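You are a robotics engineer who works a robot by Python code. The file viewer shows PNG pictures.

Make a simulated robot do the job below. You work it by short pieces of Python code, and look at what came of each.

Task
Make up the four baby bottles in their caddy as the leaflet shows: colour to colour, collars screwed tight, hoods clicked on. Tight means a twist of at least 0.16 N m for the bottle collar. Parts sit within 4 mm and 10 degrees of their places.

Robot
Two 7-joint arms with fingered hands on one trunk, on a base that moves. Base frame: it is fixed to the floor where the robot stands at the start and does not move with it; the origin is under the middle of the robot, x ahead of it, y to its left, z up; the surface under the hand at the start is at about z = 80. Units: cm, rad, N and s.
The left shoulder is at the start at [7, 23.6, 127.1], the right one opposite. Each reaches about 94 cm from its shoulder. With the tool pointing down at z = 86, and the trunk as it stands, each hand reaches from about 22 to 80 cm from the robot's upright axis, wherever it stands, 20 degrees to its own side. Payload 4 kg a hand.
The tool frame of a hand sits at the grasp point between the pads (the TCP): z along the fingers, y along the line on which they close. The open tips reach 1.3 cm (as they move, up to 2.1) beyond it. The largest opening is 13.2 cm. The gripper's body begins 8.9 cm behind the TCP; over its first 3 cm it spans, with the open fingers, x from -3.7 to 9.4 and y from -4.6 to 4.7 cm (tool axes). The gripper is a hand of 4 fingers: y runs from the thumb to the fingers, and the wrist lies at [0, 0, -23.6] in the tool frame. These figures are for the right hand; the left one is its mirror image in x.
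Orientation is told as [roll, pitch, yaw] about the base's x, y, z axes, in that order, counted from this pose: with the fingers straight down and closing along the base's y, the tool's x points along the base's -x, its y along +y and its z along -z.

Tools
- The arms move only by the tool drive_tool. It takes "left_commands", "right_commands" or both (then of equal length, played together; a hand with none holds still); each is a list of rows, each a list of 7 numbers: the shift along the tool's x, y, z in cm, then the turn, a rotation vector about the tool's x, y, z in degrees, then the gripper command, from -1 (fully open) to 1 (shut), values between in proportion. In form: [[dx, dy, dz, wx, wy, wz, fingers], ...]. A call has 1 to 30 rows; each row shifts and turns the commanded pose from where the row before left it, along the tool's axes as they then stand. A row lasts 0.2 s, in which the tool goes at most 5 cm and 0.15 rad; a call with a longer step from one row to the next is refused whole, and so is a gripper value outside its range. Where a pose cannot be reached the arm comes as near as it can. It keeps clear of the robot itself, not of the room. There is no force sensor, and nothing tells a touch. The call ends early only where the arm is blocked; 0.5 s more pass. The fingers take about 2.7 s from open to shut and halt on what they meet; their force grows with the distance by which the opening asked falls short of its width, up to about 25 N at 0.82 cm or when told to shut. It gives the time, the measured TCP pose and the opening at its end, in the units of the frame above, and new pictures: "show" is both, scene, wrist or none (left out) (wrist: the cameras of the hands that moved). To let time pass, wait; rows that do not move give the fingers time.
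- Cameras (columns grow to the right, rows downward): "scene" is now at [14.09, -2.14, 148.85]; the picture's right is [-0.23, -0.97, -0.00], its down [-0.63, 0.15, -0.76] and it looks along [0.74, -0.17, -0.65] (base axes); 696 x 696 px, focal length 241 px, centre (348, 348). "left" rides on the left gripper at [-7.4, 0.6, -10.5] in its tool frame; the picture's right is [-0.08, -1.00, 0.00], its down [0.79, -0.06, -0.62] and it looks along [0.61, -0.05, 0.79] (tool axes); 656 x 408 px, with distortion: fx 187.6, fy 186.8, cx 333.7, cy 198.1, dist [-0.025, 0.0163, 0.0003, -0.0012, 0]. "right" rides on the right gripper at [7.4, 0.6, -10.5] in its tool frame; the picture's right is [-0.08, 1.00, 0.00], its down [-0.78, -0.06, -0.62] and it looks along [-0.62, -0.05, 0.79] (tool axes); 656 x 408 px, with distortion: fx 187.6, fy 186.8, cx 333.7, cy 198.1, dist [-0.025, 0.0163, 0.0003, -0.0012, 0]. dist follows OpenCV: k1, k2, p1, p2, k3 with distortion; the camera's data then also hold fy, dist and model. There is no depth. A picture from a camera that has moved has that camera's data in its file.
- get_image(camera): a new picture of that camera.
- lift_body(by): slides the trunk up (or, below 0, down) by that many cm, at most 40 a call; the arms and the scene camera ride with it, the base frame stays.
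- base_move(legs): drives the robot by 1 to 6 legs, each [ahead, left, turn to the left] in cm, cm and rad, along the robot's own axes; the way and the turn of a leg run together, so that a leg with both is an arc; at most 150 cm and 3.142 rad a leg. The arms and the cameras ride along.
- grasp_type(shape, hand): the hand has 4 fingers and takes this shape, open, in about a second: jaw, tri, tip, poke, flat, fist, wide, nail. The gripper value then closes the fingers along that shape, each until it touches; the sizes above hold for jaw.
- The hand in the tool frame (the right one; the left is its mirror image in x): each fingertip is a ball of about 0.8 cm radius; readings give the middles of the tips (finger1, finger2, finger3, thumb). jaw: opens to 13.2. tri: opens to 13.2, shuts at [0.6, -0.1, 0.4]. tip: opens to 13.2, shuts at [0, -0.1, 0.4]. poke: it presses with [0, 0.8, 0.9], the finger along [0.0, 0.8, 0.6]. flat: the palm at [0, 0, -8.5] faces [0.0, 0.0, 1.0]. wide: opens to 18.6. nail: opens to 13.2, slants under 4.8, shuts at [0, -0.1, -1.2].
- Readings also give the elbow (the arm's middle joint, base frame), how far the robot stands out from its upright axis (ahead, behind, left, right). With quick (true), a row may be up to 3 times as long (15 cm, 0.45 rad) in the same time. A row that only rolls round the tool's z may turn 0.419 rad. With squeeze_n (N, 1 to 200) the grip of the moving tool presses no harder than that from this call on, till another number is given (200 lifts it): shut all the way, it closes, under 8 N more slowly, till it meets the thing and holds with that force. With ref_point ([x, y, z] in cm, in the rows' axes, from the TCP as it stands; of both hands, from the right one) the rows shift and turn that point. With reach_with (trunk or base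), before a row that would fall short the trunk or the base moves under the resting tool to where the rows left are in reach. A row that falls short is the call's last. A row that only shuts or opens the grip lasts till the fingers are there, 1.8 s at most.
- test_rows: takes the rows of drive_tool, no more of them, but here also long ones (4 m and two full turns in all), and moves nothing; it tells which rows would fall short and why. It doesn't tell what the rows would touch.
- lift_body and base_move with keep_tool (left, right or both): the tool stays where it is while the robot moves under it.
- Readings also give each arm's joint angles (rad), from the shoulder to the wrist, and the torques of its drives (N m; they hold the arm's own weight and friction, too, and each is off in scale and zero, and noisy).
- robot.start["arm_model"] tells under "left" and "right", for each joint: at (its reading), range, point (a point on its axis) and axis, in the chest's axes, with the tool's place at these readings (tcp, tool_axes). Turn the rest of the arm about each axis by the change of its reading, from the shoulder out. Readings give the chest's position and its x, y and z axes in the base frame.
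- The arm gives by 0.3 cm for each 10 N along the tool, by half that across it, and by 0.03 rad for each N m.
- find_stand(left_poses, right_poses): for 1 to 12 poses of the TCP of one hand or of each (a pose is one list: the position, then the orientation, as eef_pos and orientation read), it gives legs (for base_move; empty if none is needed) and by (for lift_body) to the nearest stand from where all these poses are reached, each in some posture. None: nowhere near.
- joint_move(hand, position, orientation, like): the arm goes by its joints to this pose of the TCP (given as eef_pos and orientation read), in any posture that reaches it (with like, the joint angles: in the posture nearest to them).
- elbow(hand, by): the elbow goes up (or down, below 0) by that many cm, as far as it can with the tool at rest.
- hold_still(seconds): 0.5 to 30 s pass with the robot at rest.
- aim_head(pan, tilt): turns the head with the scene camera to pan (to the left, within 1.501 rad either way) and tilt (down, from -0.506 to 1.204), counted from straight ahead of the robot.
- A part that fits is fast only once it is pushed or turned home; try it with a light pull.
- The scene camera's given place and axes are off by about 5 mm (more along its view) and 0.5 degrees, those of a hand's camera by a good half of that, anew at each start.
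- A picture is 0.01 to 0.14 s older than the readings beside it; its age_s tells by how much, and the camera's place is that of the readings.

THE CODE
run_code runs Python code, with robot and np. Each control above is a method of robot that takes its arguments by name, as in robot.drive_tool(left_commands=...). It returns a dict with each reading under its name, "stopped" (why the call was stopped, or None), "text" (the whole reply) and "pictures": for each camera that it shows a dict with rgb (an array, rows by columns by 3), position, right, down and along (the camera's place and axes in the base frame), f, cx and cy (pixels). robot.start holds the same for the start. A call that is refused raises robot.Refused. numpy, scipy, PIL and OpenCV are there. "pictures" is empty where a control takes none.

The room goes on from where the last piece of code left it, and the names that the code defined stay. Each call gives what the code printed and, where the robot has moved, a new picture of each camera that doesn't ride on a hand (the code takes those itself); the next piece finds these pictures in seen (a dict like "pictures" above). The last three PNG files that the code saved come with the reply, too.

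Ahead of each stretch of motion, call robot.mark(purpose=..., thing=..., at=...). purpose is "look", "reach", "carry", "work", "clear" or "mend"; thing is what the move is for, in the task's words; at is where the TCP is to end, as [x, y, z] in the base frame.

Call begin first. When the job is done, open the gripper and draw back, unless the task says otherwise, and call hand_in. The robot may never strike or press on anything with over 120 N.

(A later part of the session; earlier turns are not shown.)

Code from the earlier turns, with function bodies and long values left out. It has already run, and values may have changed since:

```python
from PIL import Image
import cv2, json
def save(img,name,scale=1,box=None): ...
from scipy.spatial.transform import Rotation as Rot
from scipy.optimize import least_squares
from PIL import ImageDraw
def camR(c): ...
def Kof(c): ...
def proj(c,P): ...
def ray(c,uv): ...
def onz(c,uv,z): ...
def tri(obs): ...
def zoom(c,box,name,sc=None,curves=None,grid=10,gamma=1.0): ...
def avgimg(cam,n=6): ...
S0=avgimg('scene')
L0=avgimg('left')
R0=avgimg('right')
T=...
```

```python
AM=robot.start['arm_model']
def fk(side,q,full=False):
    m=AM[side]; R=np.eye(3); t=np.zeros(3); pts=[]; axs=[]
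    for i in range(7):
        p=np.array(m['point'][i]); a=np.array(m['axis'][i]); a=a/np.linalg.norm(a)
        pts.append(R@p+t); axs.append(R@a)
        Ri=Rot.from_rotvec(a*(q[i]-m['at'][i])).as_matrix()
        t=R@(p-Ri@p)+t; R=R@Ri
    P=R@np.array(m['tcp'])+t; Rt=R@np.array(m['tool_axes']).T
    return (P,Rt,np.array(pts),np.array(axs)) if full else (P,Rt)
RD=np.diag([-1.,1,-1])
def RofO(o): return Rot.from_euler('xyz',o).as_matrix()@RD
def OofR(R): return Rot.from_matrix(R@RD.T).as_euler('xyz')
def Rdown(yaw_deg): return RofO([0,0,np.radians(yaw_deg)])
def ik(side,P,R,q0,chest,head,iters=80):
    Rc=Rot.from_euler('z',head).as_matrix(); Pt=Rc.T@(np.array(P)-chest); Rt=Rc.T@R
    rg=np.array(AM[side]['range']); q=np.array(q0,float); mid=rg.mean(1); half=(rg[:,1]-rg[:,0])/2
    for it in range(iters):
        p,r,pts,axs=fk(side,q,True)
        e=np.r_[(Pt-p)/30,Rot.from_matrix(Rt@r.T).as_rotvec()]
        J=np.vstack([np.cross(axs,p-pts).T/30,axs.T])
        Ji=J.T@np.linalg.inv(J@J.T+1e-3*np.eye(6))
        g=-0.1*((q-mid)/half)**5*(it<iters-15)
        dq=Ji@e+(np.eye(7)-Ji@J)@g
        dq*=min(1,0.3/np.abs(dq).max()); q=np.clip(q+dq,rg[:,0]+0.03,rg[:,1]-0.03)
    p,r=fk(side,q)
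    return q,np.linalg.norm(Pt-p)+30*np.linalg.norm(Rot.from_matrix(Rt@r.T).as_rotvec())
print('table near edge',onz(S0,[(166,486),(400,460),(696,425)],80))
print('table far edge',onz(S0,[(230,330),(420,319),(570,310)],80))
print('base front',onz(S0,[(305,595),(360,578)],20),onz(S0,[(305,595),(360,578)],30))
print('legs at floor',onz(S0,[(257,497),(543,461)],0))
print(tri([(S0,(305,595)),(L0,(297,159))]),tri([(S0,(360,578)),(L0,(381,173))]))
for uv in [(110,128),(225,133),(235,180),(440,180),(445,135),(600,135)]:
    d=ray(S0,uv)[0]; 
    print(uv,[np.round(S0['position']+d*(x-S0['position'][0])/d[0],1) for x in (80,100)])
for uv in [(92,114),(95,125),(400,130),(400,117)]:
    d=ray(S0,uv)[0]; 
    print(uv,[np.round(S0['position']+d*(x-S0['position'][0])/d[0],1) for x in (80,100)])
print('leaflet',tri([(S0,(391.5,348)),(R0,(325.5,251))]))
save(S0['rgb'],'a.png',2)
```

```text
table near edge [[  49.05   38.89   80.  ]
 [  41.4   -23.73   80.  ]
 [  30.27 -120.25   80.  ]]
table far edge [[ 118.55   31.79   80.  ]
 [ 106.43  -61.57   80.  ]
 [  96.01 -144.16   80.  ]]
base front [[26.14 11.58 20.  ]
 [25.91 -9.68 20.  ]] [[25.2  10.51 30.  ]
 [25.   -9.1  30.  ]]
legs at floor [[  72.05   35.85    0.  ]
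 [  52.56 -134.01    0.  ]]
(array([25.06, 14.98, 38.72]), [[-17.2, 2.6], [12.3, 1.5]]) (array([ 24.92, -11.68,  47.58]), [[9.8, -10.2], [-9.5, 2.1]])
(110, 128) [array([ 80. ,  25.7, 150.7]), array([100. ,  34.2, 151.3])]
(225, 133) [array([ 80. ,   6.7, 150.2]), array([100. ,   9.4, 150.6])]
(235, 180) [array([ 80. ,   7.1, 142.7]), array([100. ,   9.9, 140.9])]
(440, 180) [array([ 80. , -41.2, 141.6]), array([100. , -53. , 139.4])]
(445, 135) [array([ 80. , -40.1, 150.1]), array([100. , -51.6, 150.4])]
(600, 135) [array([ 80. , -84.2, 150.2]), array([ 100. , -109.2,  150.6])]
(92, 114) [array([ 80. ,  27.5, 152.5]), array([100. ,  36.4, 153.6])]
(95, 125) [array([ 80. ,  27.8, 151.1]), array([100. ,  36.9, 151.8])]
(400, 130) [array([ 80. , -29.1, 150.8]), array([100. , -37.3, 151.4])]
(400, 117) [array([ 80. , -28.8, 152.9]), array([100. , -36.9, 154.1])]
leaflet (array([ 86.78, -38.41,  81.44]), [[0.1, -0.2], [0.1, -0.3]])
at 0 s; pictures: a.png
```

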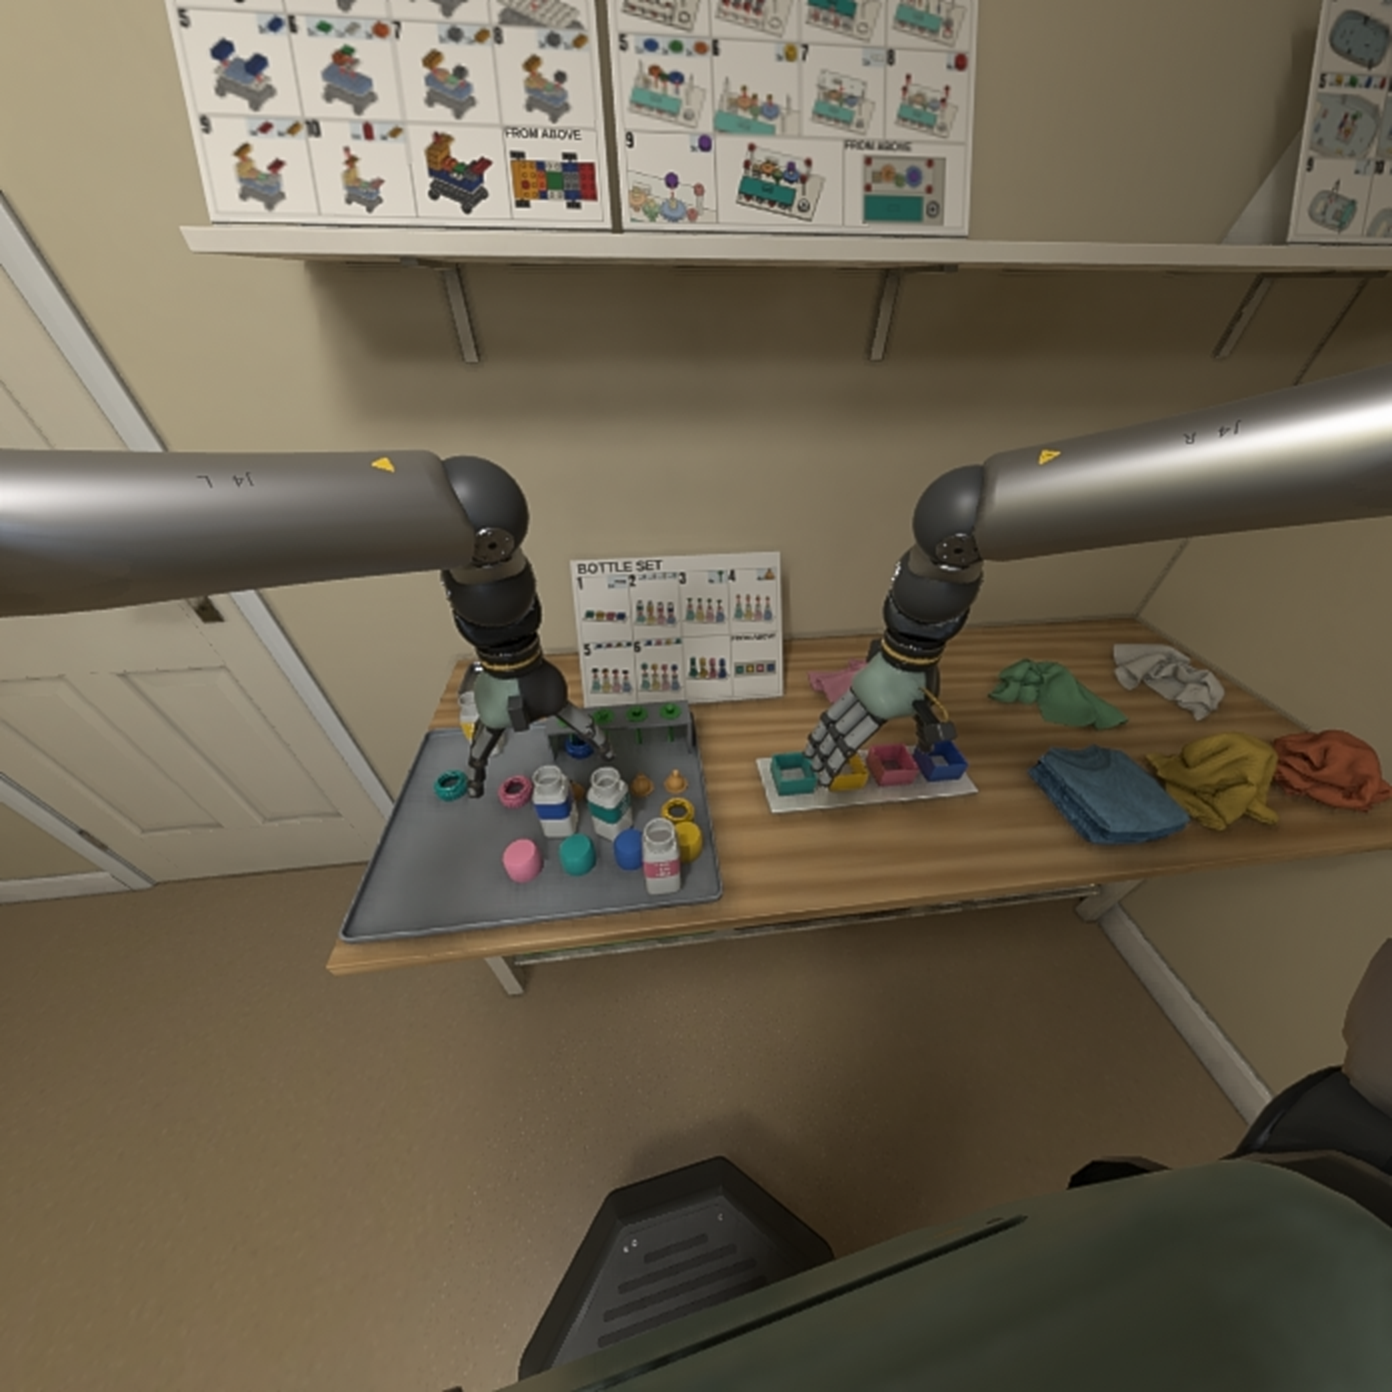

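```python
print('rack legs',onz(S0,[(345,376),(277.5,379)],80.4))
for z in (86,88,89,90): print(z,onz(S0,[(343,362),(273.5,367.3),(343,350)],z).tolist())
print('rail',[onz(S0,[(258,480),(400,463),(548,446)],z).round().tolist() for z in (15,30,60)])
pts=[(86.2,22.2,91),(86.2,22.2,106),(51.9,-5.6,91),(77.4,27.5,82),(80.5,-12.6,90),(80.5,-12.6,103),(64.9,-31.3,93),(64.9,-31.3,106),(61.5,-59.8,93),(61.5,-59.8,106),(56.3,-10.3,83)]
qL=np.array(robot.start['left_joint angles']); qR=np.array(robot.start['right_joint angles'])
def evalstand(side,x,y,h,z,pts,yaw=None):
    out=[]
    for p in pts:
        q0=qL if side=='left' else qR
        best=None
        for yw in ((-60,) if side=='left' else (60,)):
            q,e=ik(side,p,Rdown(yw+np.degrees(h)),q0,np.array([x+0.5,y,z]),h,60)
        out.append((round(e,1),round(q[3],2),round(q[4],2)))
    return out
import time
t=time.time()
for st in [(20,-33,-0.12,127),(22,-38,-0.12,127),(20,-30,-0.4,127),(18,-25,-0.5,127),(22,-35,0,127),(22,-35,-0.12,135)]:
    print(st,[ (float(a),float(b),float(c)) for a,b,c in evalstand('left',*st,pts)])
print(time.time()-t)
```

```text
rack legs [[ 76.25 -15.49  80.4 ]
 [ 80.58   9.81  80.4 ]]
86 [[78.28905264233967, -15.22908043804499, 86.0], [81.36319386138769, 10.193327437296322, 86.0], [85.00818206259076, -16.690413472060687, 86.0]]
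88 [[76.24612336175608, -14.812562365235285, 88.0], [79.2224398801184, 9.80085878376263, 88.0], [82.75143800331978, -16.22739315473179, 88.0]]
89 [[75.22465872146428, -14.604303328830433, 89.0], [78.15206288948374, 9.604624456995783, 89.0], [81.62306597368428, -15.995882996067339, 89.0]]
90 [[74.20319408117247, -14.39604429242558, 90.0], [77.0816858988491, 9.408390130228936, 90.0], [80.49469394404879, -15.764372837402888, 90.0]]
rail [[[74.0, 32.0, 15.0], [66.0, -43.0, 15.0], [55.0, -131.0, 15.0]], [[68.0, 28.0, 30.0], [60.0, -39.0, 30.0], [51.0, -116.0, 30.0]], [[54.0, 20.0, 60.0], [48.0, -30.0, 60.0], [41.0, -87.0, 60.0]]]
(20, -33, -0.12, 127) [(85.1, 1.49, -0.43), (79.7, 1.68, -0.47), (5.8, 2.48, -1.41), (77.1, 1.09, -0.39), (8.0, 1.6, -0.74), (8.0, 1.66, -0.86), (0.0, 1.98, -1.09), (0.0, 2.03, -1.12), (8.7, 1.12, -1.21), (7.2, 1.22, -1.04), (0.6, 2.3, -1.2)]
(22, -38, -0.12, 127) [(75.3, 0.87, -0.34), (60.7, 1.38, -1.24), (13.2, 2.48, -1.44), (62.8, 0.91, -0.9), (12.3, 1.68, -0.77), (12.0, 1.74, -0.92), (0.0, 2.13, -1.13), (0.0, 2.18, -1.17), (0.0, 1.44, -1.08), (0.0, 1.5, -1.02), (5.6, 2.35, -1.17)]
(20, -30, -0.4, 127) [(150.2, 2.41, 1.3), (24.9, 0.25, 1.44), (26.5, 2.48, -1.34), (47.7, 1.1, -1.06), (18.9, 1.82, -0.9), (17.5, 1.87, -1.14), (0.0, 2.17, -1.17), (0.0, 2.22, -1.21), (0.0, 1.36, -1.02), (0.0, 1.41, -0.99), (6.1, 2.46, -1.22)]
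(18, -25, -0.5, 127) [(104.7, 1.94, 1.44), (75.2, 0.71, 1.38), (23.1, 2.48, -1.43), (46.9, 1.24, -1.02), (20.5, 1.8, -0.91), (19.2, 1.85, -1.15), (0.0, 2.09, -1.15), (0.0, 2.14, -1.21), (0.0, 1.19, -0.98), (0.0, 1.26, -0.93), (4.5, 2.45, -1.22)]
(22, -35, 0, 127) [(66.8, 1.28, -0.46), (61.4, 1.71, -0.7), (3.7, 2.48, -1.38), (71.9, 1.24, -0.47), (2.8, 1.57, -0.74), (2.9, 1.63, -0.84), (0.0, 1.98, -1.08), (0.0, 2.02, -1.1), (13.8, 1.15, -1.28), (11.5, 1.26, -1.07), (0.0, 2.28, -1.2)]
(22, -35, -0.12, 135) [(70.0, 0.94, -0.19), (89.4, 1.59, -0.41), (7.0, 2.45, -1.21), (53.1, 0.7, -0.23), (10.3, 1.58, -0.67), (8.3, 1.73, -0.82), (0.0, 1.98, -1.08), (0.0, 2.12, -1.12), (4.9, 1.15, -1.22), (2.8, 1.34, -1.11), (5.8, 2.18, -0.71)]
4.669854640960693
at 0 s; pictures: none, as the robot has not moved
```

```python
def ik(side,P,R,q0,chest,head,freeyaw=False,w=0.01):
    Rc=Rot.from_euler('z',head).as_matrix(); Pt=Rc.T@(np.array(P)-chest); Rt=Rc.T@R
    rg=np.array(AM[side]['range']); mid=rg.mean(1); half=(rg[:,1]-rg[:,0])/2
    def res(q):
        p,r=fk(side,q)
        er=(r[:,2]-Rt[:,2]) if freeyaw else Rot.from_matrix(Rt@r.T).as_rotvec()
        return np.r_[Pt-p,30*er,w*(q-q0),0.1*((q-mid)/half)**7]
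    s=least_squares(res,np.clip(q0,rg[:,0]+0.04,rg[:,1]-0.04),bounds=(rg[:,0]+0.03,rg[:,1]-0.03),max_nfev=60)
    return s.x,np.linalg.norm(s.fun[:6])
def evalstand(side,x,y,h,z,pts):
    out=[]
    for p in pts:
        q0=(qL if side=='left' else qR).copy(); q0[6]=0
        q,e=ik(side,p,Rdown(0),q0,np.array([x+0.5,y,z]),h,True)
        out.append('%.1f(%.2f,%.2f)'%(e,q[3],q[4]))
    return ' '.join(out)
t=time.time()
for st in [(20,-33,-0.12,127),(22,-38,-0.12,127),(18,-25,-0.5,127),(20,-38,-0.12,135)]:
    print(st,evalstand('left',*st,pts))
for st in [(20,8,-0.12,127),(22,5,-0.12,127),(18,0,0.2,127)]:
    print(st,evalstand('right',*st,pts))
print(time.time()-t)
```

```text
(20, -33, -0.12, 127) 0.0(0.36,-1.17) 1.2(0.52,-1.44) 2.0(2.48,-1.44) 0.0(0.71,-1.15) 0.0(1.52,-1.18) 0.0(1.59,-1.24) 0.0(1.98,-1.12) 0.0(2.03,-1.11) 1.6(1.12,-1.44) 1.5(1.19,-1.41) 0.0(2.30,-1.19)
(22, -38, -0.12, 127) 0.4(0.32,-1.13) 1.9(0.49,-1.44) 2.2(2.48,-1.44) 0.0(0.46,-1.14) 0.0(1.61,-1.19) 0.0(1.68,-1.27) 0.0(2.13,-1.13) 0.0(2.18,-1.13) 0.0(1.41,-1.22) 0.0(1.47,-1.15) 0.0(2.35,-1.20)
(18, -25, -0.5, 127) 0.0(1.01,-1.36) 6.7(0.80,-1.44) 6.3(2.48,-1.41) 0.0(1.23,-1.03) 0.0(1.76,-1.24) 0.0(1.82,-1.35) 0.0(2.09,-1.16) 0.0(2.14,-1.17) 0.0(1.13,-1.18) 0.0(1.19,-1.16) 0.0(2.45,-1.21)
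(20, -38, -0.12, 135) 1.8(0.24,-0.84) 1.9(0.35,-1.27) 0.0(2.37,-1.20) 0.2(0.13,-0.46) 0.0(1.40,-1.14) 0.0(1.56,-1.22) 0.0(1.96,-1.13) 0.0(2.10,-1.14) 0.0(1.22,-1.25) 0.0(1.39,-1.19) 0.0(2.10,-1.06)
(20, 8, -0.12, 127) 32.9(2.01,-0.58) 29.5(1.95,-0.76) 5.3(2.45,-0.93) 36.9(2.15,-0.49) 10.7(1.78,-0.79) 7.5(1.68,-1.17) 0.0(1.91,-0.90) 0.0(1.92,-1.16) 0.0(1.31,-0.72) 0.0(1.27,-1.08) 6.7(2.28,-0.68)
(22, 5, -0.12, 127) 34.2(2.04,-0.57) 30.7(1.99,-0.74) 7.3(2.48,-0.91) 38.5(2.19,-0.48) 11.1(1.85,-0.80) 7.8(1.76,-1.16) 0.0(2.01,-0.91) 0.0(2.04,-1.15) 0.0(1.47,-0.83) 0.0(1.47,-1.08) 8.2(2.34,-0.68)
(18, 0, 0.2, 127) 26.6(1.84,-0.63) 23.3(1.77,-0.87) 3.8(2.48,-0.95) 31.7(2.01,-0.51) 3.7(1.69,-0.84) 0.4(1.54,-1.33) 0.0(2.15,-0.94) 0.0(2.19,-1.10) 0.0(1.67,-0.81) 0.0(1.67,-1.05) 4.3(2.33,-0.67)
10.561958074569702
at 0 s; pictures: none, as the robot has not moved
```

```python
pts=[(86.2,22.2,92),(86.2,22.2,99),(51.9,-5.6,92),(51.9,-5.6,106),(77.4,27.5,82),(58.6,14,83),(56.3,-10.3,83),(57,-1.6,83),(61.5,-59.8,93),(61.5,-59.8,106)]
t=time.time()
for st in [(24,-35,-0.05,131),(26,-35,0,131),(26,-33,-0.12,131),(26,-36,-0.12,133),(24,-38,0,133),(28,-34,-0.05,135),(24,-34,-0.15,135),(22,-40,0.1,131),(26,-40,0.15,133)]:
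    print(st,evalstand('left',*st,pts))
print(time.time()-t)
print(robot.find_stand(left_poses=[[86.2,22.2,92,0,0,2.2],[51.9,-5.6,92,0,0,2.2],[77.4,27.5,82,0,0,2.2],[61.5,-59.8,93,0,0,1.5],[61.5,-59.8,106,0,0,1.5],[56.3,-10.3,83,0,0,2]])['text'])
```

```text
(24, -35, -0.05, 131) 0.0(0.45,-1.23) 0.0(0.59,-1.31) 2.1(2.48,-1.44) 5.9(2.48,-1.44) 0.0(0.68,-1.09) 0.0(1.91,-1.02) 0.0(2.27,-1.15) 0.0(2.21,-1.11) 2.1(1.25,-1.44) 1.8(1.35,-1.41)
(26, -35, 0, 131) 0.0(0.60,-1.23) 0.0(0.72,-1.30) 2.7(2.48,-1.44) 6.6(2.48,-1.44) 0.0(0.77,-1.10) 0.0(1.94,-1.03) 0.0(2.29,-1.16) 0.0(2.23,-1.12) 3.4(1.33,-1.44) 3.1(1.45,-1.35)
(26, -33, -0.12, 131) 0.0(0.92,-1.23) 0.0(0.98,-1.31) 4.6(2.48,-1.44) 8.9(2.48,-1.44) 0.0(1.01,-1.07) 0.0(2.04,-0.93) 0.0(2.36,-1.16) 0.0(2.31,-1.09) 1.8(1.26,-1.44) 1.4(1.36,-1.42)
(26, -36, -0.12, 133) 0.0(0.72,-1.20) 0.0(0.82,-1.29) 2.8(2.48,-1.44) 8.3(2.48,-1.44) 0.0(0.79,-1.04) 0.0(1.93,-0.85) 0.0(2.30,-1.11) 0.0(2.23,-0.98) 0.0(1.30,-1.38) 0.0(1.48,-1.21)
(24, -38, 0, 133) 0.7(0.30,-0.98) 0.5(0.35,-1.17) 0.0(2.47,-1.27) 4.2(2.48,-1.44) 0.0(0.32,-0.87) 0.0(1.78,-0.99) 0.0(2.19,-1.12) 0.0(2.10,-1.07) 1.4(1.27,-1.44) 1.1(1.39,-1.44)
(28, -34, -0.05, 135) 0.0(0.85,-1.17) 0.0(0.97,-1.26) 2.4(2.48,-1.44) 8.6(2.48,-1.44) 0.0(0.89,-1.01) 0.0(1.95,-0.84) 0.0(2.26,-1.11) 0.0(2.21,-1.00) 3.0(1.29,-1.44) 2.9(1.45,-1.43)
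(24, -34, -0.15, 135) 0.0(0.65,-1.18) 0.0(0.79,-1.27) 1.3(2.48,-1.44) 7.1(2.48,-1.44) 0.0(0.74,-1.01) 0.0(1.90,-0.80) 0.0(2.22,-1.08) 0.0(2.17,-0.96) 0.4(1.13,-1.44) 0.0(1.29,-1.41)
(22, -40, 0.1, 131) 3.7(0.30,-0.94) 3.6(0.34,-1.11) 0.0(2.38,-1.26) 0.7(2.48,-1.44) 1.9(0.22,-0.72) 0.0(1.66,-1.09) 0.0(2.11,-1.14) 0.0(2.01,-1.12) 2.6(1.29,-1.44) 2.2(1.40,-1.39)
(26, -40, 0.15, 133) 2.1(0.30,-0.95) 1.9(0.35,-1.11) 0.0(2.42,-1.24) 2.6(2.48,-1.44) 0.8(0.22,-0.71) 0.0(1.70,-1.05) 0.0(2.14,-1.12) 0.0(2.04,-1.09) 3.7(1.40,-1.44) 3.5(1.54,-1.36)
14.033312559127808
legs: [[22.5, -30.0, 0.0], [0.0, 0.0, -0.262]]
by: 10.0
at 0 s; pictures: scene
```

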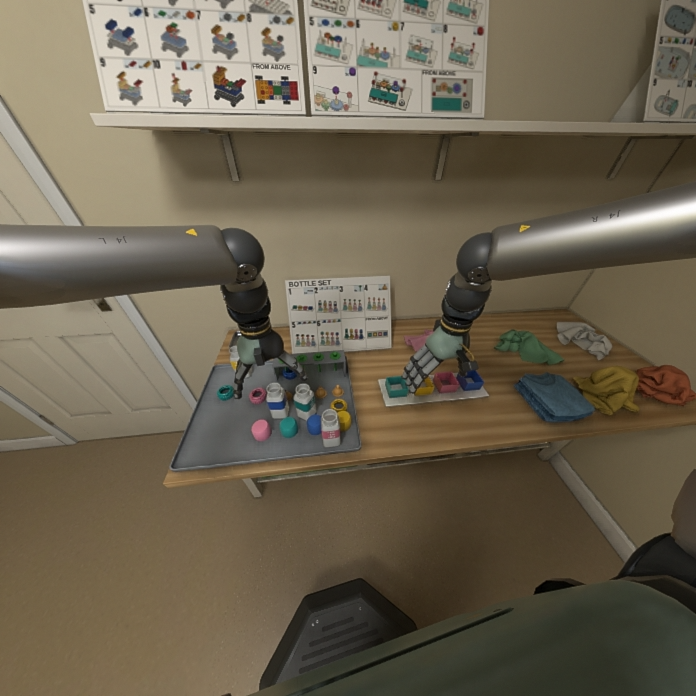

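```python
def ikm(side,P,chest,head,q0):
    # best margin posture, roll free
    Rc=Rot.from_euler('z',head).as_matrix(); Pt=Rc.T@(np.array(P)-chest)
    rg=np.array(AM[side]['range'])[:6].copy(); rg[3,0]=0.3
    def res(q):
        p,r=fk(side,np.r_[q,0])
        m=np.minimum(q-rg[:,0],rg[:,1]-q)
        return np.r_[3*(Pt-p),90*r[:2,2],0.3*np.exp(-m*8),0.003*(q-q0[:6])]
    s=least_squares(res,q0[:6],max_nfev=50)
    q=s.x; m=np.minimum(q-rg[:,0],rg[:,1]-q)
    return q,(m.min() if np.linalg.norm(s.fun[:5])<0.5 else -np.linalg.norm(s.fun[:5])),m.argmin()+1
pts=[(86.2,22.2,92),(86.2,22.2,99),(77.4,27.5,82),(56.3,-10.3,83),(56.3,-10.3,95),(62.6,0.5,104),(64.9,-31.3,106),(61.5,-59.8,92),(61.5,-59.8,106)]
t=time.time()
for st in [(22.5,-30,-0.262,137),(24,-34,-0.25,135),(24,-34,-0.35,135),(25,-36,-0.25,133),(22,-33,-0.35,133),(26,-37,-0.3,135),(22,-30,-0.45,135)]:
    o=[ikm('left',p,np.array([st[0]+0.5,st[1],st[3]]),st[2],qL) for p in pts]
    print(st,' '.join('%.2f(j%d)'%(m,j) for q,m,j in o))
print([np.round(q,2).tolist() for q,m,j in o])
print(time.time()-t)
```

```text
(22.5, -30, -0.262, 137) 0.39(j5) 0.26(j5) 0.62(j5) 0.32(j4) 0.01(j4) 0.09(j4) 0.36(j4) -0.00(j2) 0.03(j2)
(24, -34, -0.25, 135) 0.35(j5) 0.22(j5) 0.58(j4) 0.24(j4) -0.06(j4) 0.09(j4) 0.23(j4) 0.11(j2) 0.13(j2)
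(24, -34, -0.35, 135) 0.35(j5) 0.17(j5) -1.03(j1) 0.20(j4) -0.11(j4) 0.05(j4) 0.15(j4) 0.22(j2) 0.24(j2)
(25, -36, -0.25, 133) 0.31(j5) 0.17(j5) 0.56(j5) 0.17(j4) -0.12(j4) 0.08(j4) 0.16(j4) 0.16(j2) 0.19(j2)
(22, -33, -0.35, 133) 0.31(j5) 0.15(j5) -2.08(j1) 0.18(j4) -0.11(j4) 0.08(j4) 0.22(j4) 0.20(j2) 0.23(j2)
(26, -37, -0.3, 135) 0.35(j5) 0.18(j5) -2.22(j1) 0.19(j4) -0.12(j4) 0.06(j4) 0.08(j4) 0.22(j2) 0.25(j2)
(22, -30, -0.45, 135) 0.33(j5) 0.11(j5) -0.03(j1) 0.20(j4) -0.12(j4) 0.01(j4) 0.20(j4) 0.24(j2) 0.26(j2)
[[1.62, 1.43, -2.13, 1.0, -1.14, 0.27], [2.06, 1.48, -2.33, 1.04, -1.36, 0.17], [2.99, 2.14, -2.53, 0.77, -1.39, -0.68], [0.98, 1.35, -1.89, 2.32, -0.9, -0.66], [1.79, 1.47, -2.31, 2.63, -1.28, -0.43], [0.77, 2.02, -1.01, 2.5, -1.21, 0.04], [2.12, 0.64, -2.15, 2.31, -1.11, 0.17], [1.59, -0.17, -2.01, 1.3, -1.15, 0.13], [1.96, -0.14, -2.01, 1.48, -1.11, 0.43]]
8.163267850875854
at 0 s; pictures: none, as the robot has not moved
```

```python
pts=[(86.2,22.2,92),(86.2,22.2,99),(77.4,27.5,82),(56.3,-10.3,83),(56.3,-10.3,92),(62.6,0.5,104),(66,-15,104),(64.9,-31.3,106),(61.5,-59.8,92),(61.5,-59.8,106)]
t=time.time()
for st in [(20,-34,-0.28,135),(19,-33,-0.3,137),(20,-35,-0.28,133),(21,-34,-0.28,137),(21,-35,-0.26,136),(18,-32,-0.35,135)]:
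    o=[ikm('left',p,np.array([st[0]+0.5,st[1],st[3]]),st[2],np.array([1.5,1.2,-1.9,1.4,-1,0,0])) for p in pts]
    print(st,' '.join('%.2f(j%d)'%(m,j) for q,m,j in o))
print([np.round(q,2).tolist() for q,m,j in o])
print(time.time()-t)
```

```text
(20, -34, -0.28, 135) 0.22(j4) 0.23(j5) 0.37(j4) 0.31(j4) 0.09(j4) 0.19(j4) 0.22(j4) 0.33(j4) 0.15(j2) 0.18(j2)
(19, -33, -0.3, 137) 0.19(j4) 0.26(j3) 0.32(j4) 0.38(j4) 0.15(j4) 0.22(j4) 0.24(j5) 0.37(j4) 0.14(j2) 0.17(j2)
(20, -35, -0.28, 133) 0.19(j4) 0.19(j3) 0.36(j4) 0.26(j4) 0.06(j4) 0.19(j4) 0.19(j5) 0.30(j4) 0.18(j2) 0.21(j2)
(21, -34, -0.28, 137) 0.27(j4) 0.26(j5) 0.37(j4) 0.34(j4) 0.11(j4) 0.18(j4) 0.20(j4) 0.31(j4) 0.15(j2) 0.17(j2)
(21, -35, -0.26, 136) 0.21(j4) 0.25(j5) 0.33(j4) 0.33(j4) 0.10(j4) 0.19(j4) 0.20(j4) 0.30(j4) 0.15(j2) 0.18(j2)
(18, -32, -0.35, 135) 0.23(j4) 0.22(j5) 0.40(j4) 0.32(j4) 0.11(j4) 0.20(j4) 0.20(j5) 0.37(j4) 0.18(j2) 0.20(j2)
[[1.49, 1.02, -2.31, 0.53, -1.04, 0.65], [1.7, 1.07, -2.32, 0.6, -1.24, 0.54], [1.17, 1.21, -2.09, 0.7, -0.8, 0.52], [1.11, 1.28, -1.89, 2.19, -0.98, -0.52], [1.62, 1.35, -2.15, 2.41, -1.19, -0.38], [0.17, 1.99, -0.48, 2.32, -1.09, 0.11], [2.19, 1.1, -2.32, 2.27, -1.26, 0.09], [2.11, 0.58, -2.18, 2.15, -1.09, 0.22], [1.55, -0.22, -1.98, 1.14, -1.19, 0.15], [1.92, -0.2, -2.0, 1.34, -1.16, 0.45]]
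7.437854051589966
at 0 s; pictures: none, as the robot has not moved
```

```python
def ortho_arr(c,ctr,z,half=5,ppc=40,gamma=1.0):
    n=int(2*half*ppc); g=(np.arange(n)+0.5)/ppc-half
    X=ctr[0]-g[:,None]+0*g[None,:]; Y=ctr[1]-g[None,:]+0*g[:,None]
    P=np.stack([X.ravel(),Y.ravel(),np.full(n*n,z)],1)
    uv=proj(c,P).astype(np.float32); 
    behind=((P-c['position'])@camR(c)[2])<0.5; uv[behind]=-100
    a=c['rgb']
    if gamma!=1: a=(255*(a/255.)**gamma).astype(np.uint8)
    return cv2.remap(a,uv[:,0].reshape(n,n),uv[:,1].reshape(n,n),cv2.INTER_CUBIC)
def ortho(c,ctr,z,half=5,ppc=40,curves=None,gamma=1.0,label=''):
    im=Image.fromarray(ortho_arr(c,ctr,z,half,ppc,gamma)); d=ImageDraw.Draw(im)
    f=lambda x,y:((half-(y-ctr[1]))*ppc,(half-(x-ctr[0]))*ppc)
    st=1 if half<9 else 2
    xs=range(int(np.ceil((ctr[0]-half)/st))*st,int(np.floor(ctr[0]+half))+1,st); ys=range(int(np.ceil((ctr[1]-half)/st))*st,int(np.floor(ctr[1]+half))+1,st)
    for x in xs:
        d.text((1,f(x,0)[1]-5),str(x),fill=(255,255,0))
        for y in ys:
            p=f(x,y); d.ellipse([p[0]-1,p[1]-1,p[0]+1,p[1]+1],fill=(255,255,0))
    for y in ys: d.text((f(0,y)[0]-6,1),str(y),fill=(255,255,0))
    for cv in (curves or []):
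        cv=np.atleast_2d(cv); dd=cv-c['position']; Q=c['position']+dd*((z-c['position'][2])/dd[:,2])[:,None]
        if len(Q)==1:
            p=f(*Q[0,:2]); d.line([p[0]-5,p[1],p[0]+5,p[1]],fill=(255,0,0)); d.line([p[0],p[1]-5,p[0],p[1]+5],fill=(255,0,0))
        else: d.line([f(*p[:2]) for p in Q],fill=(255,0,0),width=1)
    d.text((20,im.height-14),label+' z=%.1f'%z,fill=(255,255,255))
    return im
def sheet(ims,name,cols=3):
    w=max(i.width for i in ims); h=max(i.height for i in ims); rows=(len(ims)+cols-1)//cols
    s=Image.new('RGB',(w*min(cols,len(ims)),h*rows))
    for k,i in enumerate(ims): s.paste(i,((k%cols)*w,(k//cols)*h))
    s.save(name)
def circ(x,y,z,r,n=48):
    a=np.linspace(0,2*np.pi,n+1); return np.stack([x+r*np.cos(a),y+r*np.sin(a),np.full(n+1,z)],1)
def sq(x,y,z,w,yaw,rc=0.0):
    P=[]
    for k in range(4):
        cx,cy=[(1,1),(-1,1),(-1,-1),(1,-1)][k]
        for a in np.linspace(k*np.pi/2,(k+1)*np.pi/2,5): P.append((cx*(w/2-rc)+rc*np.cos(a),cy*(w/2-rc)+rc*np.sin(a)))
    P.append(P[0]); P=np.array(P); 
    P=np.concatenate([np.linspace(P[i],P[i+1],4,endpoint=False) for i in range(len(P)-1)]+[P[-1:]])
    c,s=np.cos(np.radians(yaw)),np.sin(np.radians(yaw))
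    return np.stack([x+c*P[:,0]-s*P[:,1],y+s*P[:,0]+c*P[:,1],np.full(len(P),z)],1)
ims=[ortho(c,(51.9,-5.6),z,5,45,gamma=0.8) for z in (92.9,90.3,80.4) for c in (S0,L0,R0)]
sheet(ims,'a.png')
sheet([ortho(R0,(64.3,-36),84.8,10,35,gamma=0.8),ortho(R0,(62,-55),84.8,10,35,gamma=0.8),ortho(S0,(64.3,-36),84.8,10,35,gamma=0.8),ortho(S0,(62,-55),84.8,10,35,gamma=0.8)],'b.png',2)
sheet([ortho(L0,(64,5),z,8,40,gamma=0.8) for z in (93,90.3)],'c.png',2)
```

```text
at 0 s; pictures: a.png, b.png, c.png
```

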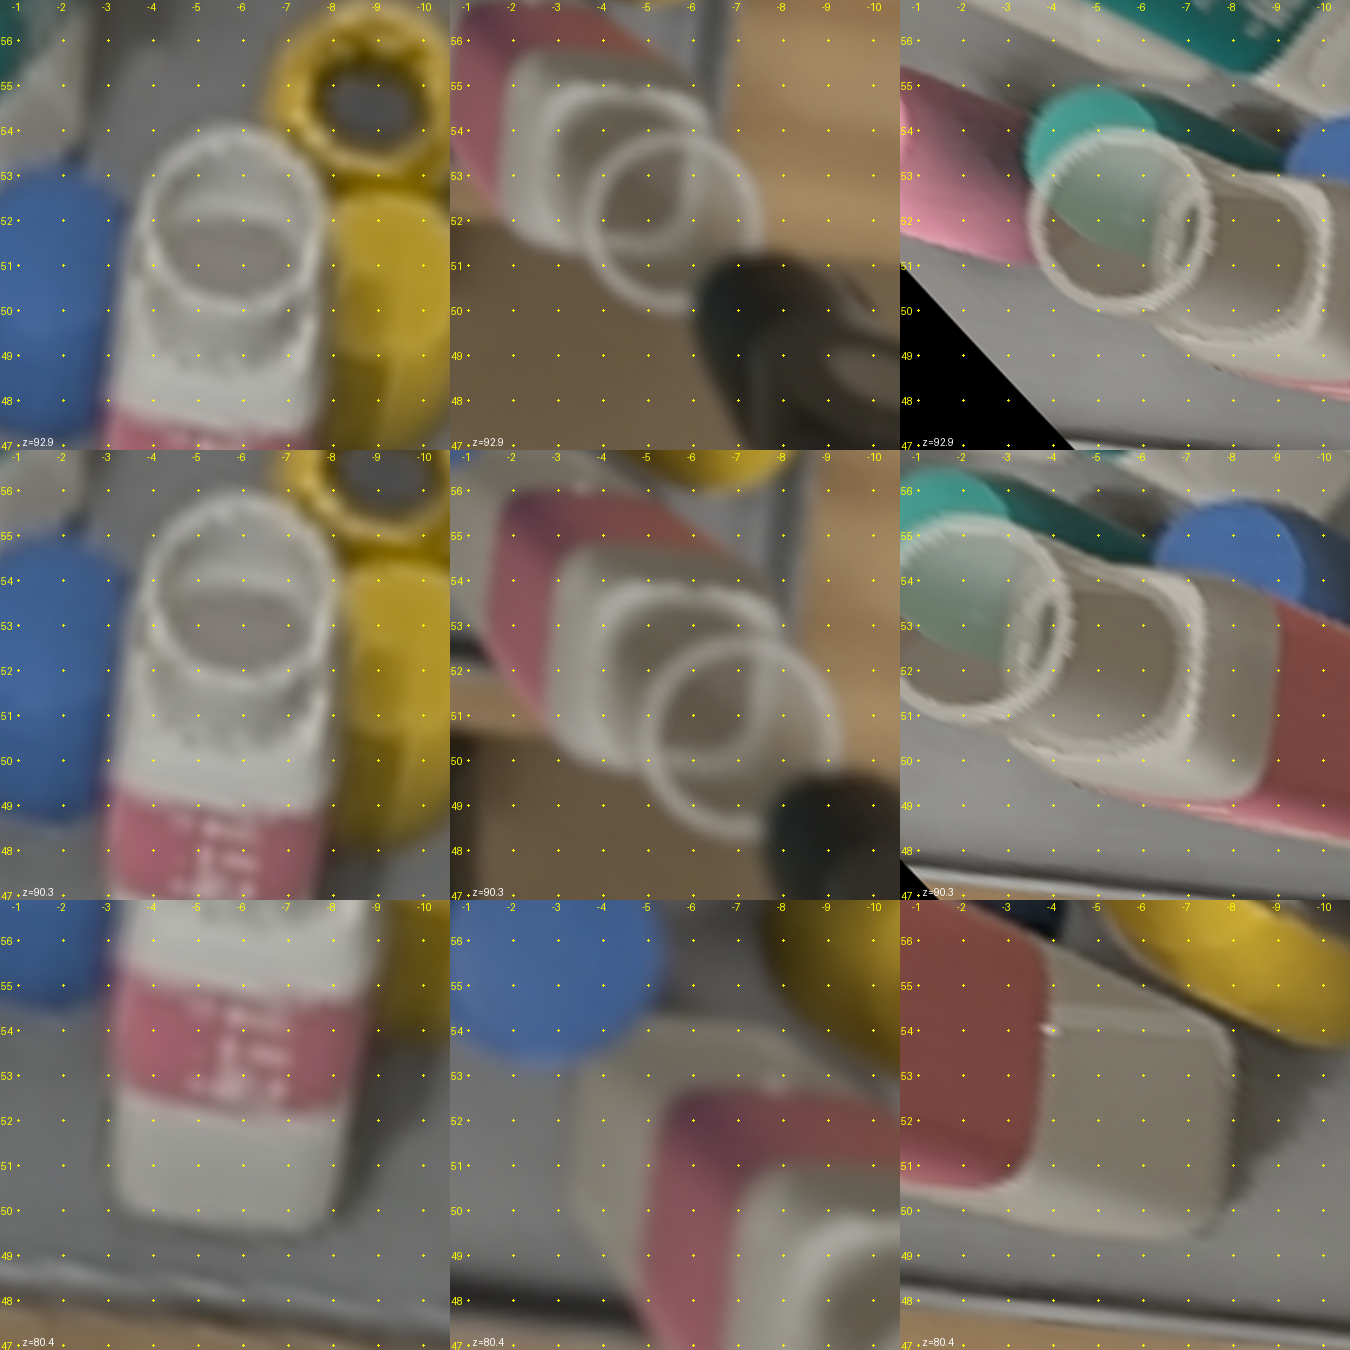

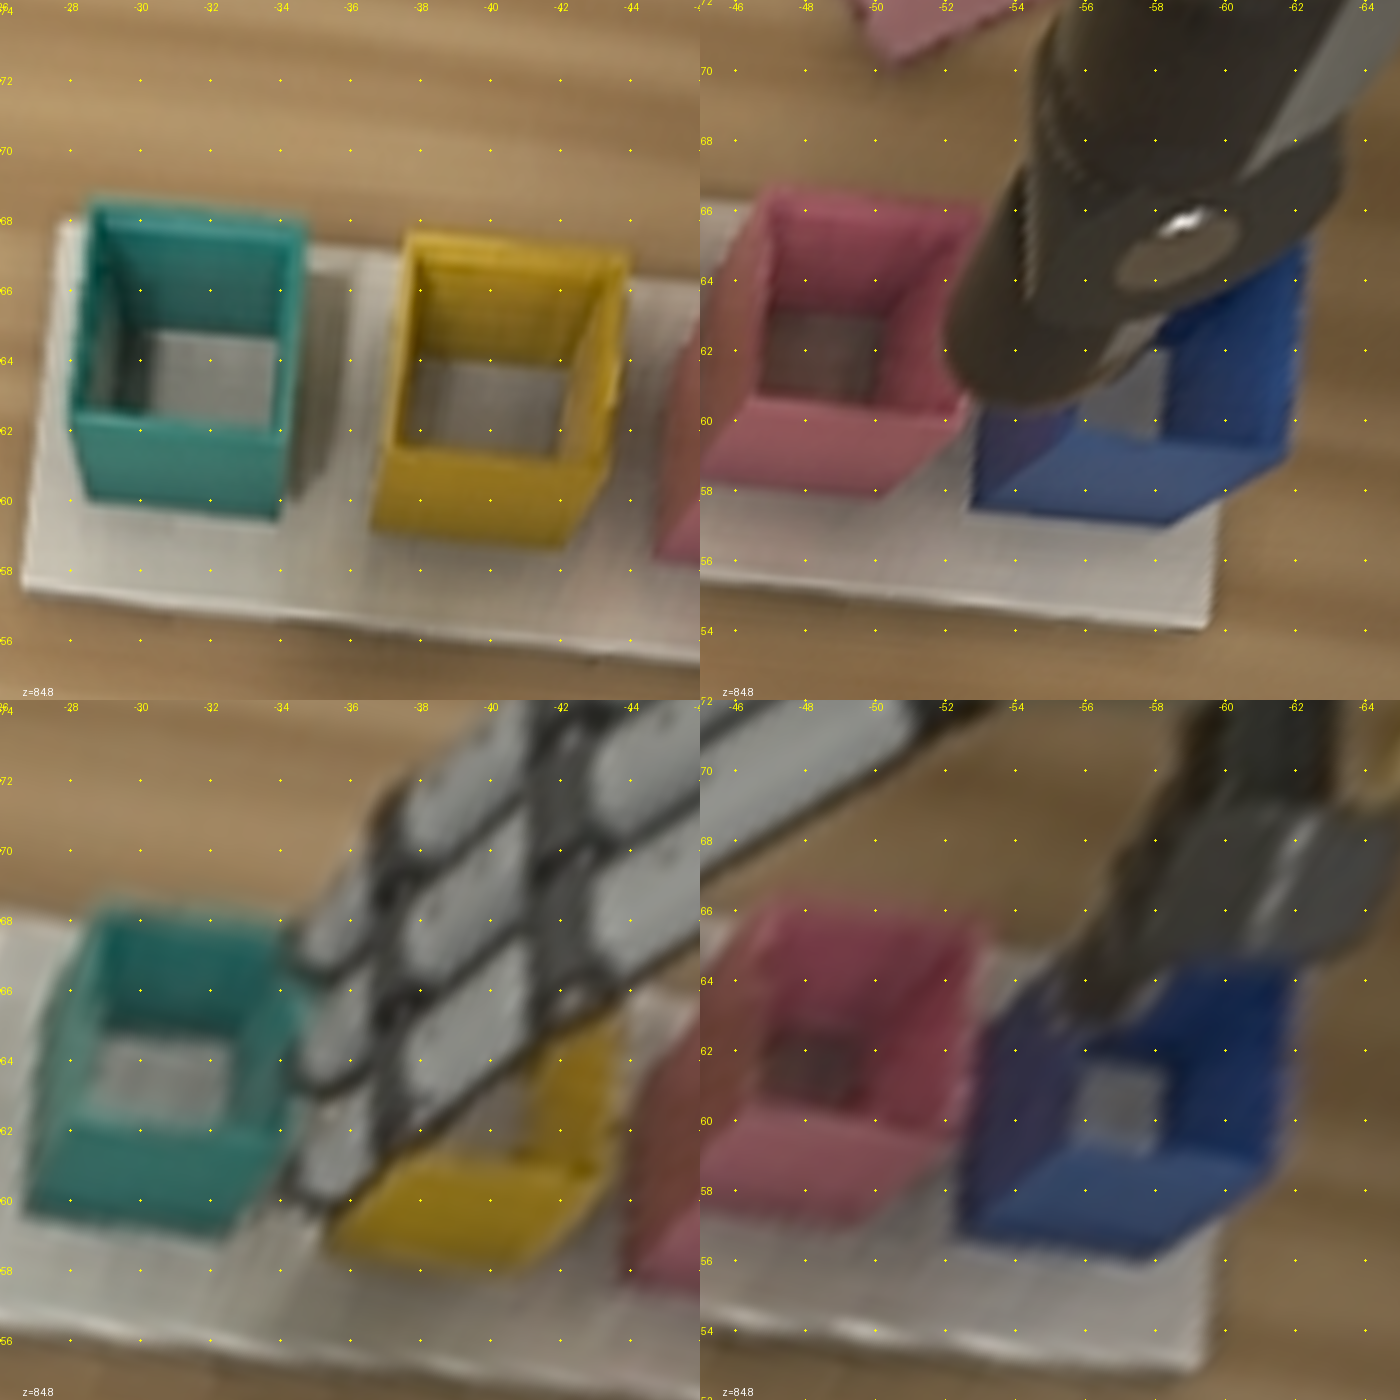

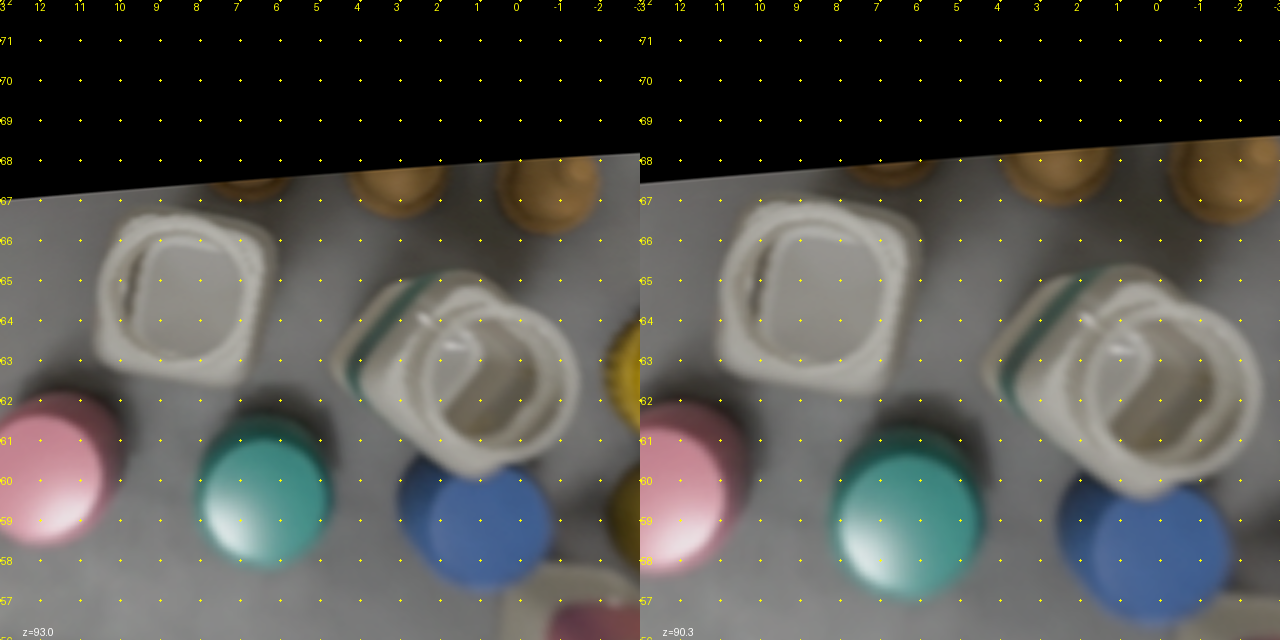

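```python
from scipy.spatial.transform import Slerp
from scipy.ndimage import gaussian_filter1d
ST=dict(robot.start)
CP={s:[np.array(ST[s+'_eef_pos'],float),Rdown(0),-1.0] for s in ('left','right')}
LOG=[]; PICS={}
def gval(w): return float(np.clip(1-2*w/13.2,-1,1))
def meas(r,s): return np.array(r[s+'_eef_pos'],float),RofO(r[s+'_orientation'])
def yawof(R): return np.degrees(np.arctan2(R[1,1],R[0,1]))-90
def plan(side,wps,blend=1.5,start=None,acc=45.):
    """wps: list of dict(p,R or yaw,g,v). Returns absolute poses, one per row."""
    p0,R0,g0=start or CP[side]
    Ps=[p0];Rs=[R0];Gs=[g0];V=[]
    for w in wps:
        Ps.append(np.array(w.get('p',Ps[-1]),float))
        Rs.append(w['R'] if 'R' in w else Rdown(w['yaw']) if 'yaw' in w else Rs[-1])
        Gs.append(w.get('g',Gs[-1])); V.append(w.get('v',20.))
    D=[];ds=0.05;Pd=[Ps[0]];Qd=[np.zeros(3)];Gd=[Gs[0]];Vd=[V[0]];U=[0.]
    for i in range(len(V)):
        L=np.linalg.norm(Ps[i+1]-Ps[i]); A=np.linalg.norm(Rot.from_matrix(Rs[i].T@Rs[i+1]).as_rotvec())
        T=max(L/V[i],A/0.68,abs(Gs[i+1]-Gs[i])/0.7,1e-3); Le=max(L,A*8,abs(Gs[i+1]-Gs[i])*4,0.05)
        n=max(1,int(np.ceil(Le/ds)))
        for k in range(1,n+1):
            t=k/n; Pd.append(Ps[i]+t*(Ps[i+1]-Ps[i])); Gd.append(Gs[i]+t*(Gs[i+1]-Gs[i])); Vd.append(Le/T); U.append(i+t)
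    Pd=np.array(Pd);Gd=np.array(Gd);Vd=np.array(Vd);U=np.array(U)
    if blend>0 and len(V)>1:
        m=min(int(4*blend/ds),len(Pd)-1)
        pad=np.r_[2*Pd[0]-Pd[m:0:-1],Pd,2*Pd[-1]-Pd[-2:-m-2:-1]]
        Pd=gaussian_filter1d(pad,blend/ds,axis=0,truncate=3)[m:-m]; Pd[0]=Ps[0]; Pd[-1]=Ps[-1]
    v=Vd.copy(); v[0]=min(v[0],1.5); v[-1]=min(v[-1],1.0)
    for i in range(1,len(v)): v[i]=min(v[i],np.sqrt(v[i-1]**2+2*acc*ds))
    for i in range(len(v)-2,-1,-1): v[i]=min(v[i],np.sqrt(v[i+1]**2+2*acc*ds))
    tt=np.r_[0,np.cumsum(ds/v[1:])]; N=max(1,int(np.ceil(tt[-1]/0.2)))
    sl=Slerp(np.arange(len(Rs)),Rot.from_matrix(np.array(Rs)))
    while True:
        ts=np.linspace(0,tt[-1],N+1)[1:]
        out=[(np.array([np.interp(t,tt,Pd[:,k]) for k in range(3)]),sl(np.clip(np.interp(t,tt,U),0,len(Rs)-1)).as_matrix(),float(np.interp(t,tt,Gd))) for t in ts]
        rw=np.array(torows((p0,R0,g0),out))
        if np.linalg.norm(rw[:,:3],axis=1).max()<4.95 and np.linalg.norm(rw[:,3:6],axis=1).max()<8.5: return out
        N+=1
def torows(st,poses):
    p,R,_=st; rows=[]
    for P,Rn,g in poses:
        rows.append([float(x) for x in np.r_[R.T@(P-p),np.degrees(Rot.from_matrix(R.T@Rn).as_rotvec()),np.clip(g,-1,1)]]); p,R=P,Rn
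    return rows
def report(r,sides=('left',)):
    for s in sides:
        p,R=meas(r,s); e=np.degrees(Rot.from_matrix(R@CP[s][1].T).as_rotvec())
        print(s,'t',r['time'],'pos',p,'yaw %.1f'%yawof(R),'err',p-CP[s][0],e,'w',r[s+'_width'],'stop',r['stopped'])
        print('   q',r[s+'_joint angles'],'tq',r[s+'_joint torques'],'chest z',r['chest position'][2],'elbow',r[s+'_elbow'])
def run(left=None,right=None,quiet=False,**kw):
    global ST
    pl={k:list(v) for k,v in (('left',left),('right',right)) if v}
    n=max(len(v) for v in pl.values())
    for v in pl.values(): v+= [v[-1]]*(n-len(v))
    for i in range(0,n,30):
        args={s+'_commands':torows(CP[s],v[i:i+30]) for s,v in pl.items()}
        r=robot.drive_tool(**args,**kw); ST=r; LOG.append(r)
        for s,v in pl.items(): CP[s]=list(v[i:i+30][-1])
        if r['stopped']:
            print('STOPPED',r['text'])
            for s in pl: CP[s][0],CP[s][1]=meas(r,s)
            break
    if not quiet: report(r,pl.keys())
    return r
def test(side,poses):
    poses=list(poses)
    if len(poses)>30: poses=[poses[int(round(i))] for i in np.linspace(0,len(poses)-1,30)]
    t=robot.test_rows(**{side+'_commands':torows(CP[side],poses)})['text']; print(len(poses),'rows:',t); return t
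def snap(name,cam='left',n=3):
    c=avgimg(cam,n); c['cam']=cam
    if cam!='scene': c['tp'],c['tR']=meas(ST,cam); c['cp']=[CP[cam][0].copy(),CP[cam][1].copy()]; c['tips']=np.array(ST[cam+'_fingertips'])
    PICS[name]=c; return c
for nm,c,cam in (('S0',S0,'scene'),('L0',L0,'left'),('R0',R0,'right')):
    c['cam']=cam; PICS[nm]=c
    if cam!='scene': c['tp'],c['tR']=meas(ST,cam); c['cp']=[CP[cam][0].copy(),CP[cam][1].copy()]; c['tips']=np.array(ST[cam+'_fingertips'])
pp=plan('left',[dict(p=[51.95,-5.6,96.5],yaw=83.5,g=gval(7.5))])
test('left',pp+plan('left',[dict(p=[51.95,-5.6,88.5])],start=pp[-1]))
robot.mark(purpose='reach',thing='pink bottle',at=[51.95,-5.6,88.5])
r=run(left=pp); print(r['left_fingertips'])
c=snap('L1'); save(c['rgb'],'a.png',2)
sheet([ortho(c,(51.9,-5.6),z,5,45,gamma=0.8) for z in (92.9,90.3,80.4)],'b.png')
```

```text
17 rows: every row is in reach
left fingertips at the last pose, as now bent (base frame): [[44.8, -2.4, 88.0], [44.5, -4.7, 88.0], [44.2, -7.0, 88.0], [59.4, -6.4, 88.1]]
left t 3.5 pos [51.89 -5.51 96.75] yaw 83.5 err [-0.06  0.09  0.25] [ 0.23 -0.03  0.04] w 7.41 stop None
   q [1.857, -0.017, -1.944, 1.459, -1.229, 0.321, -0.204] tq [23.44, 3.9, 7.66, -2.29, -0.15, -0.14, 0.21] chest z 127.2 elbow [40.76, 20.12, 136.04]
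[[-2.32, 4.51, 0.5], [-0.03, 4.48, 0.44], [2.28, 4.51, 0.52], [-0.03, -4.6, 0.39]]
at 4 s; pictures: scene, a.png, b.png
```

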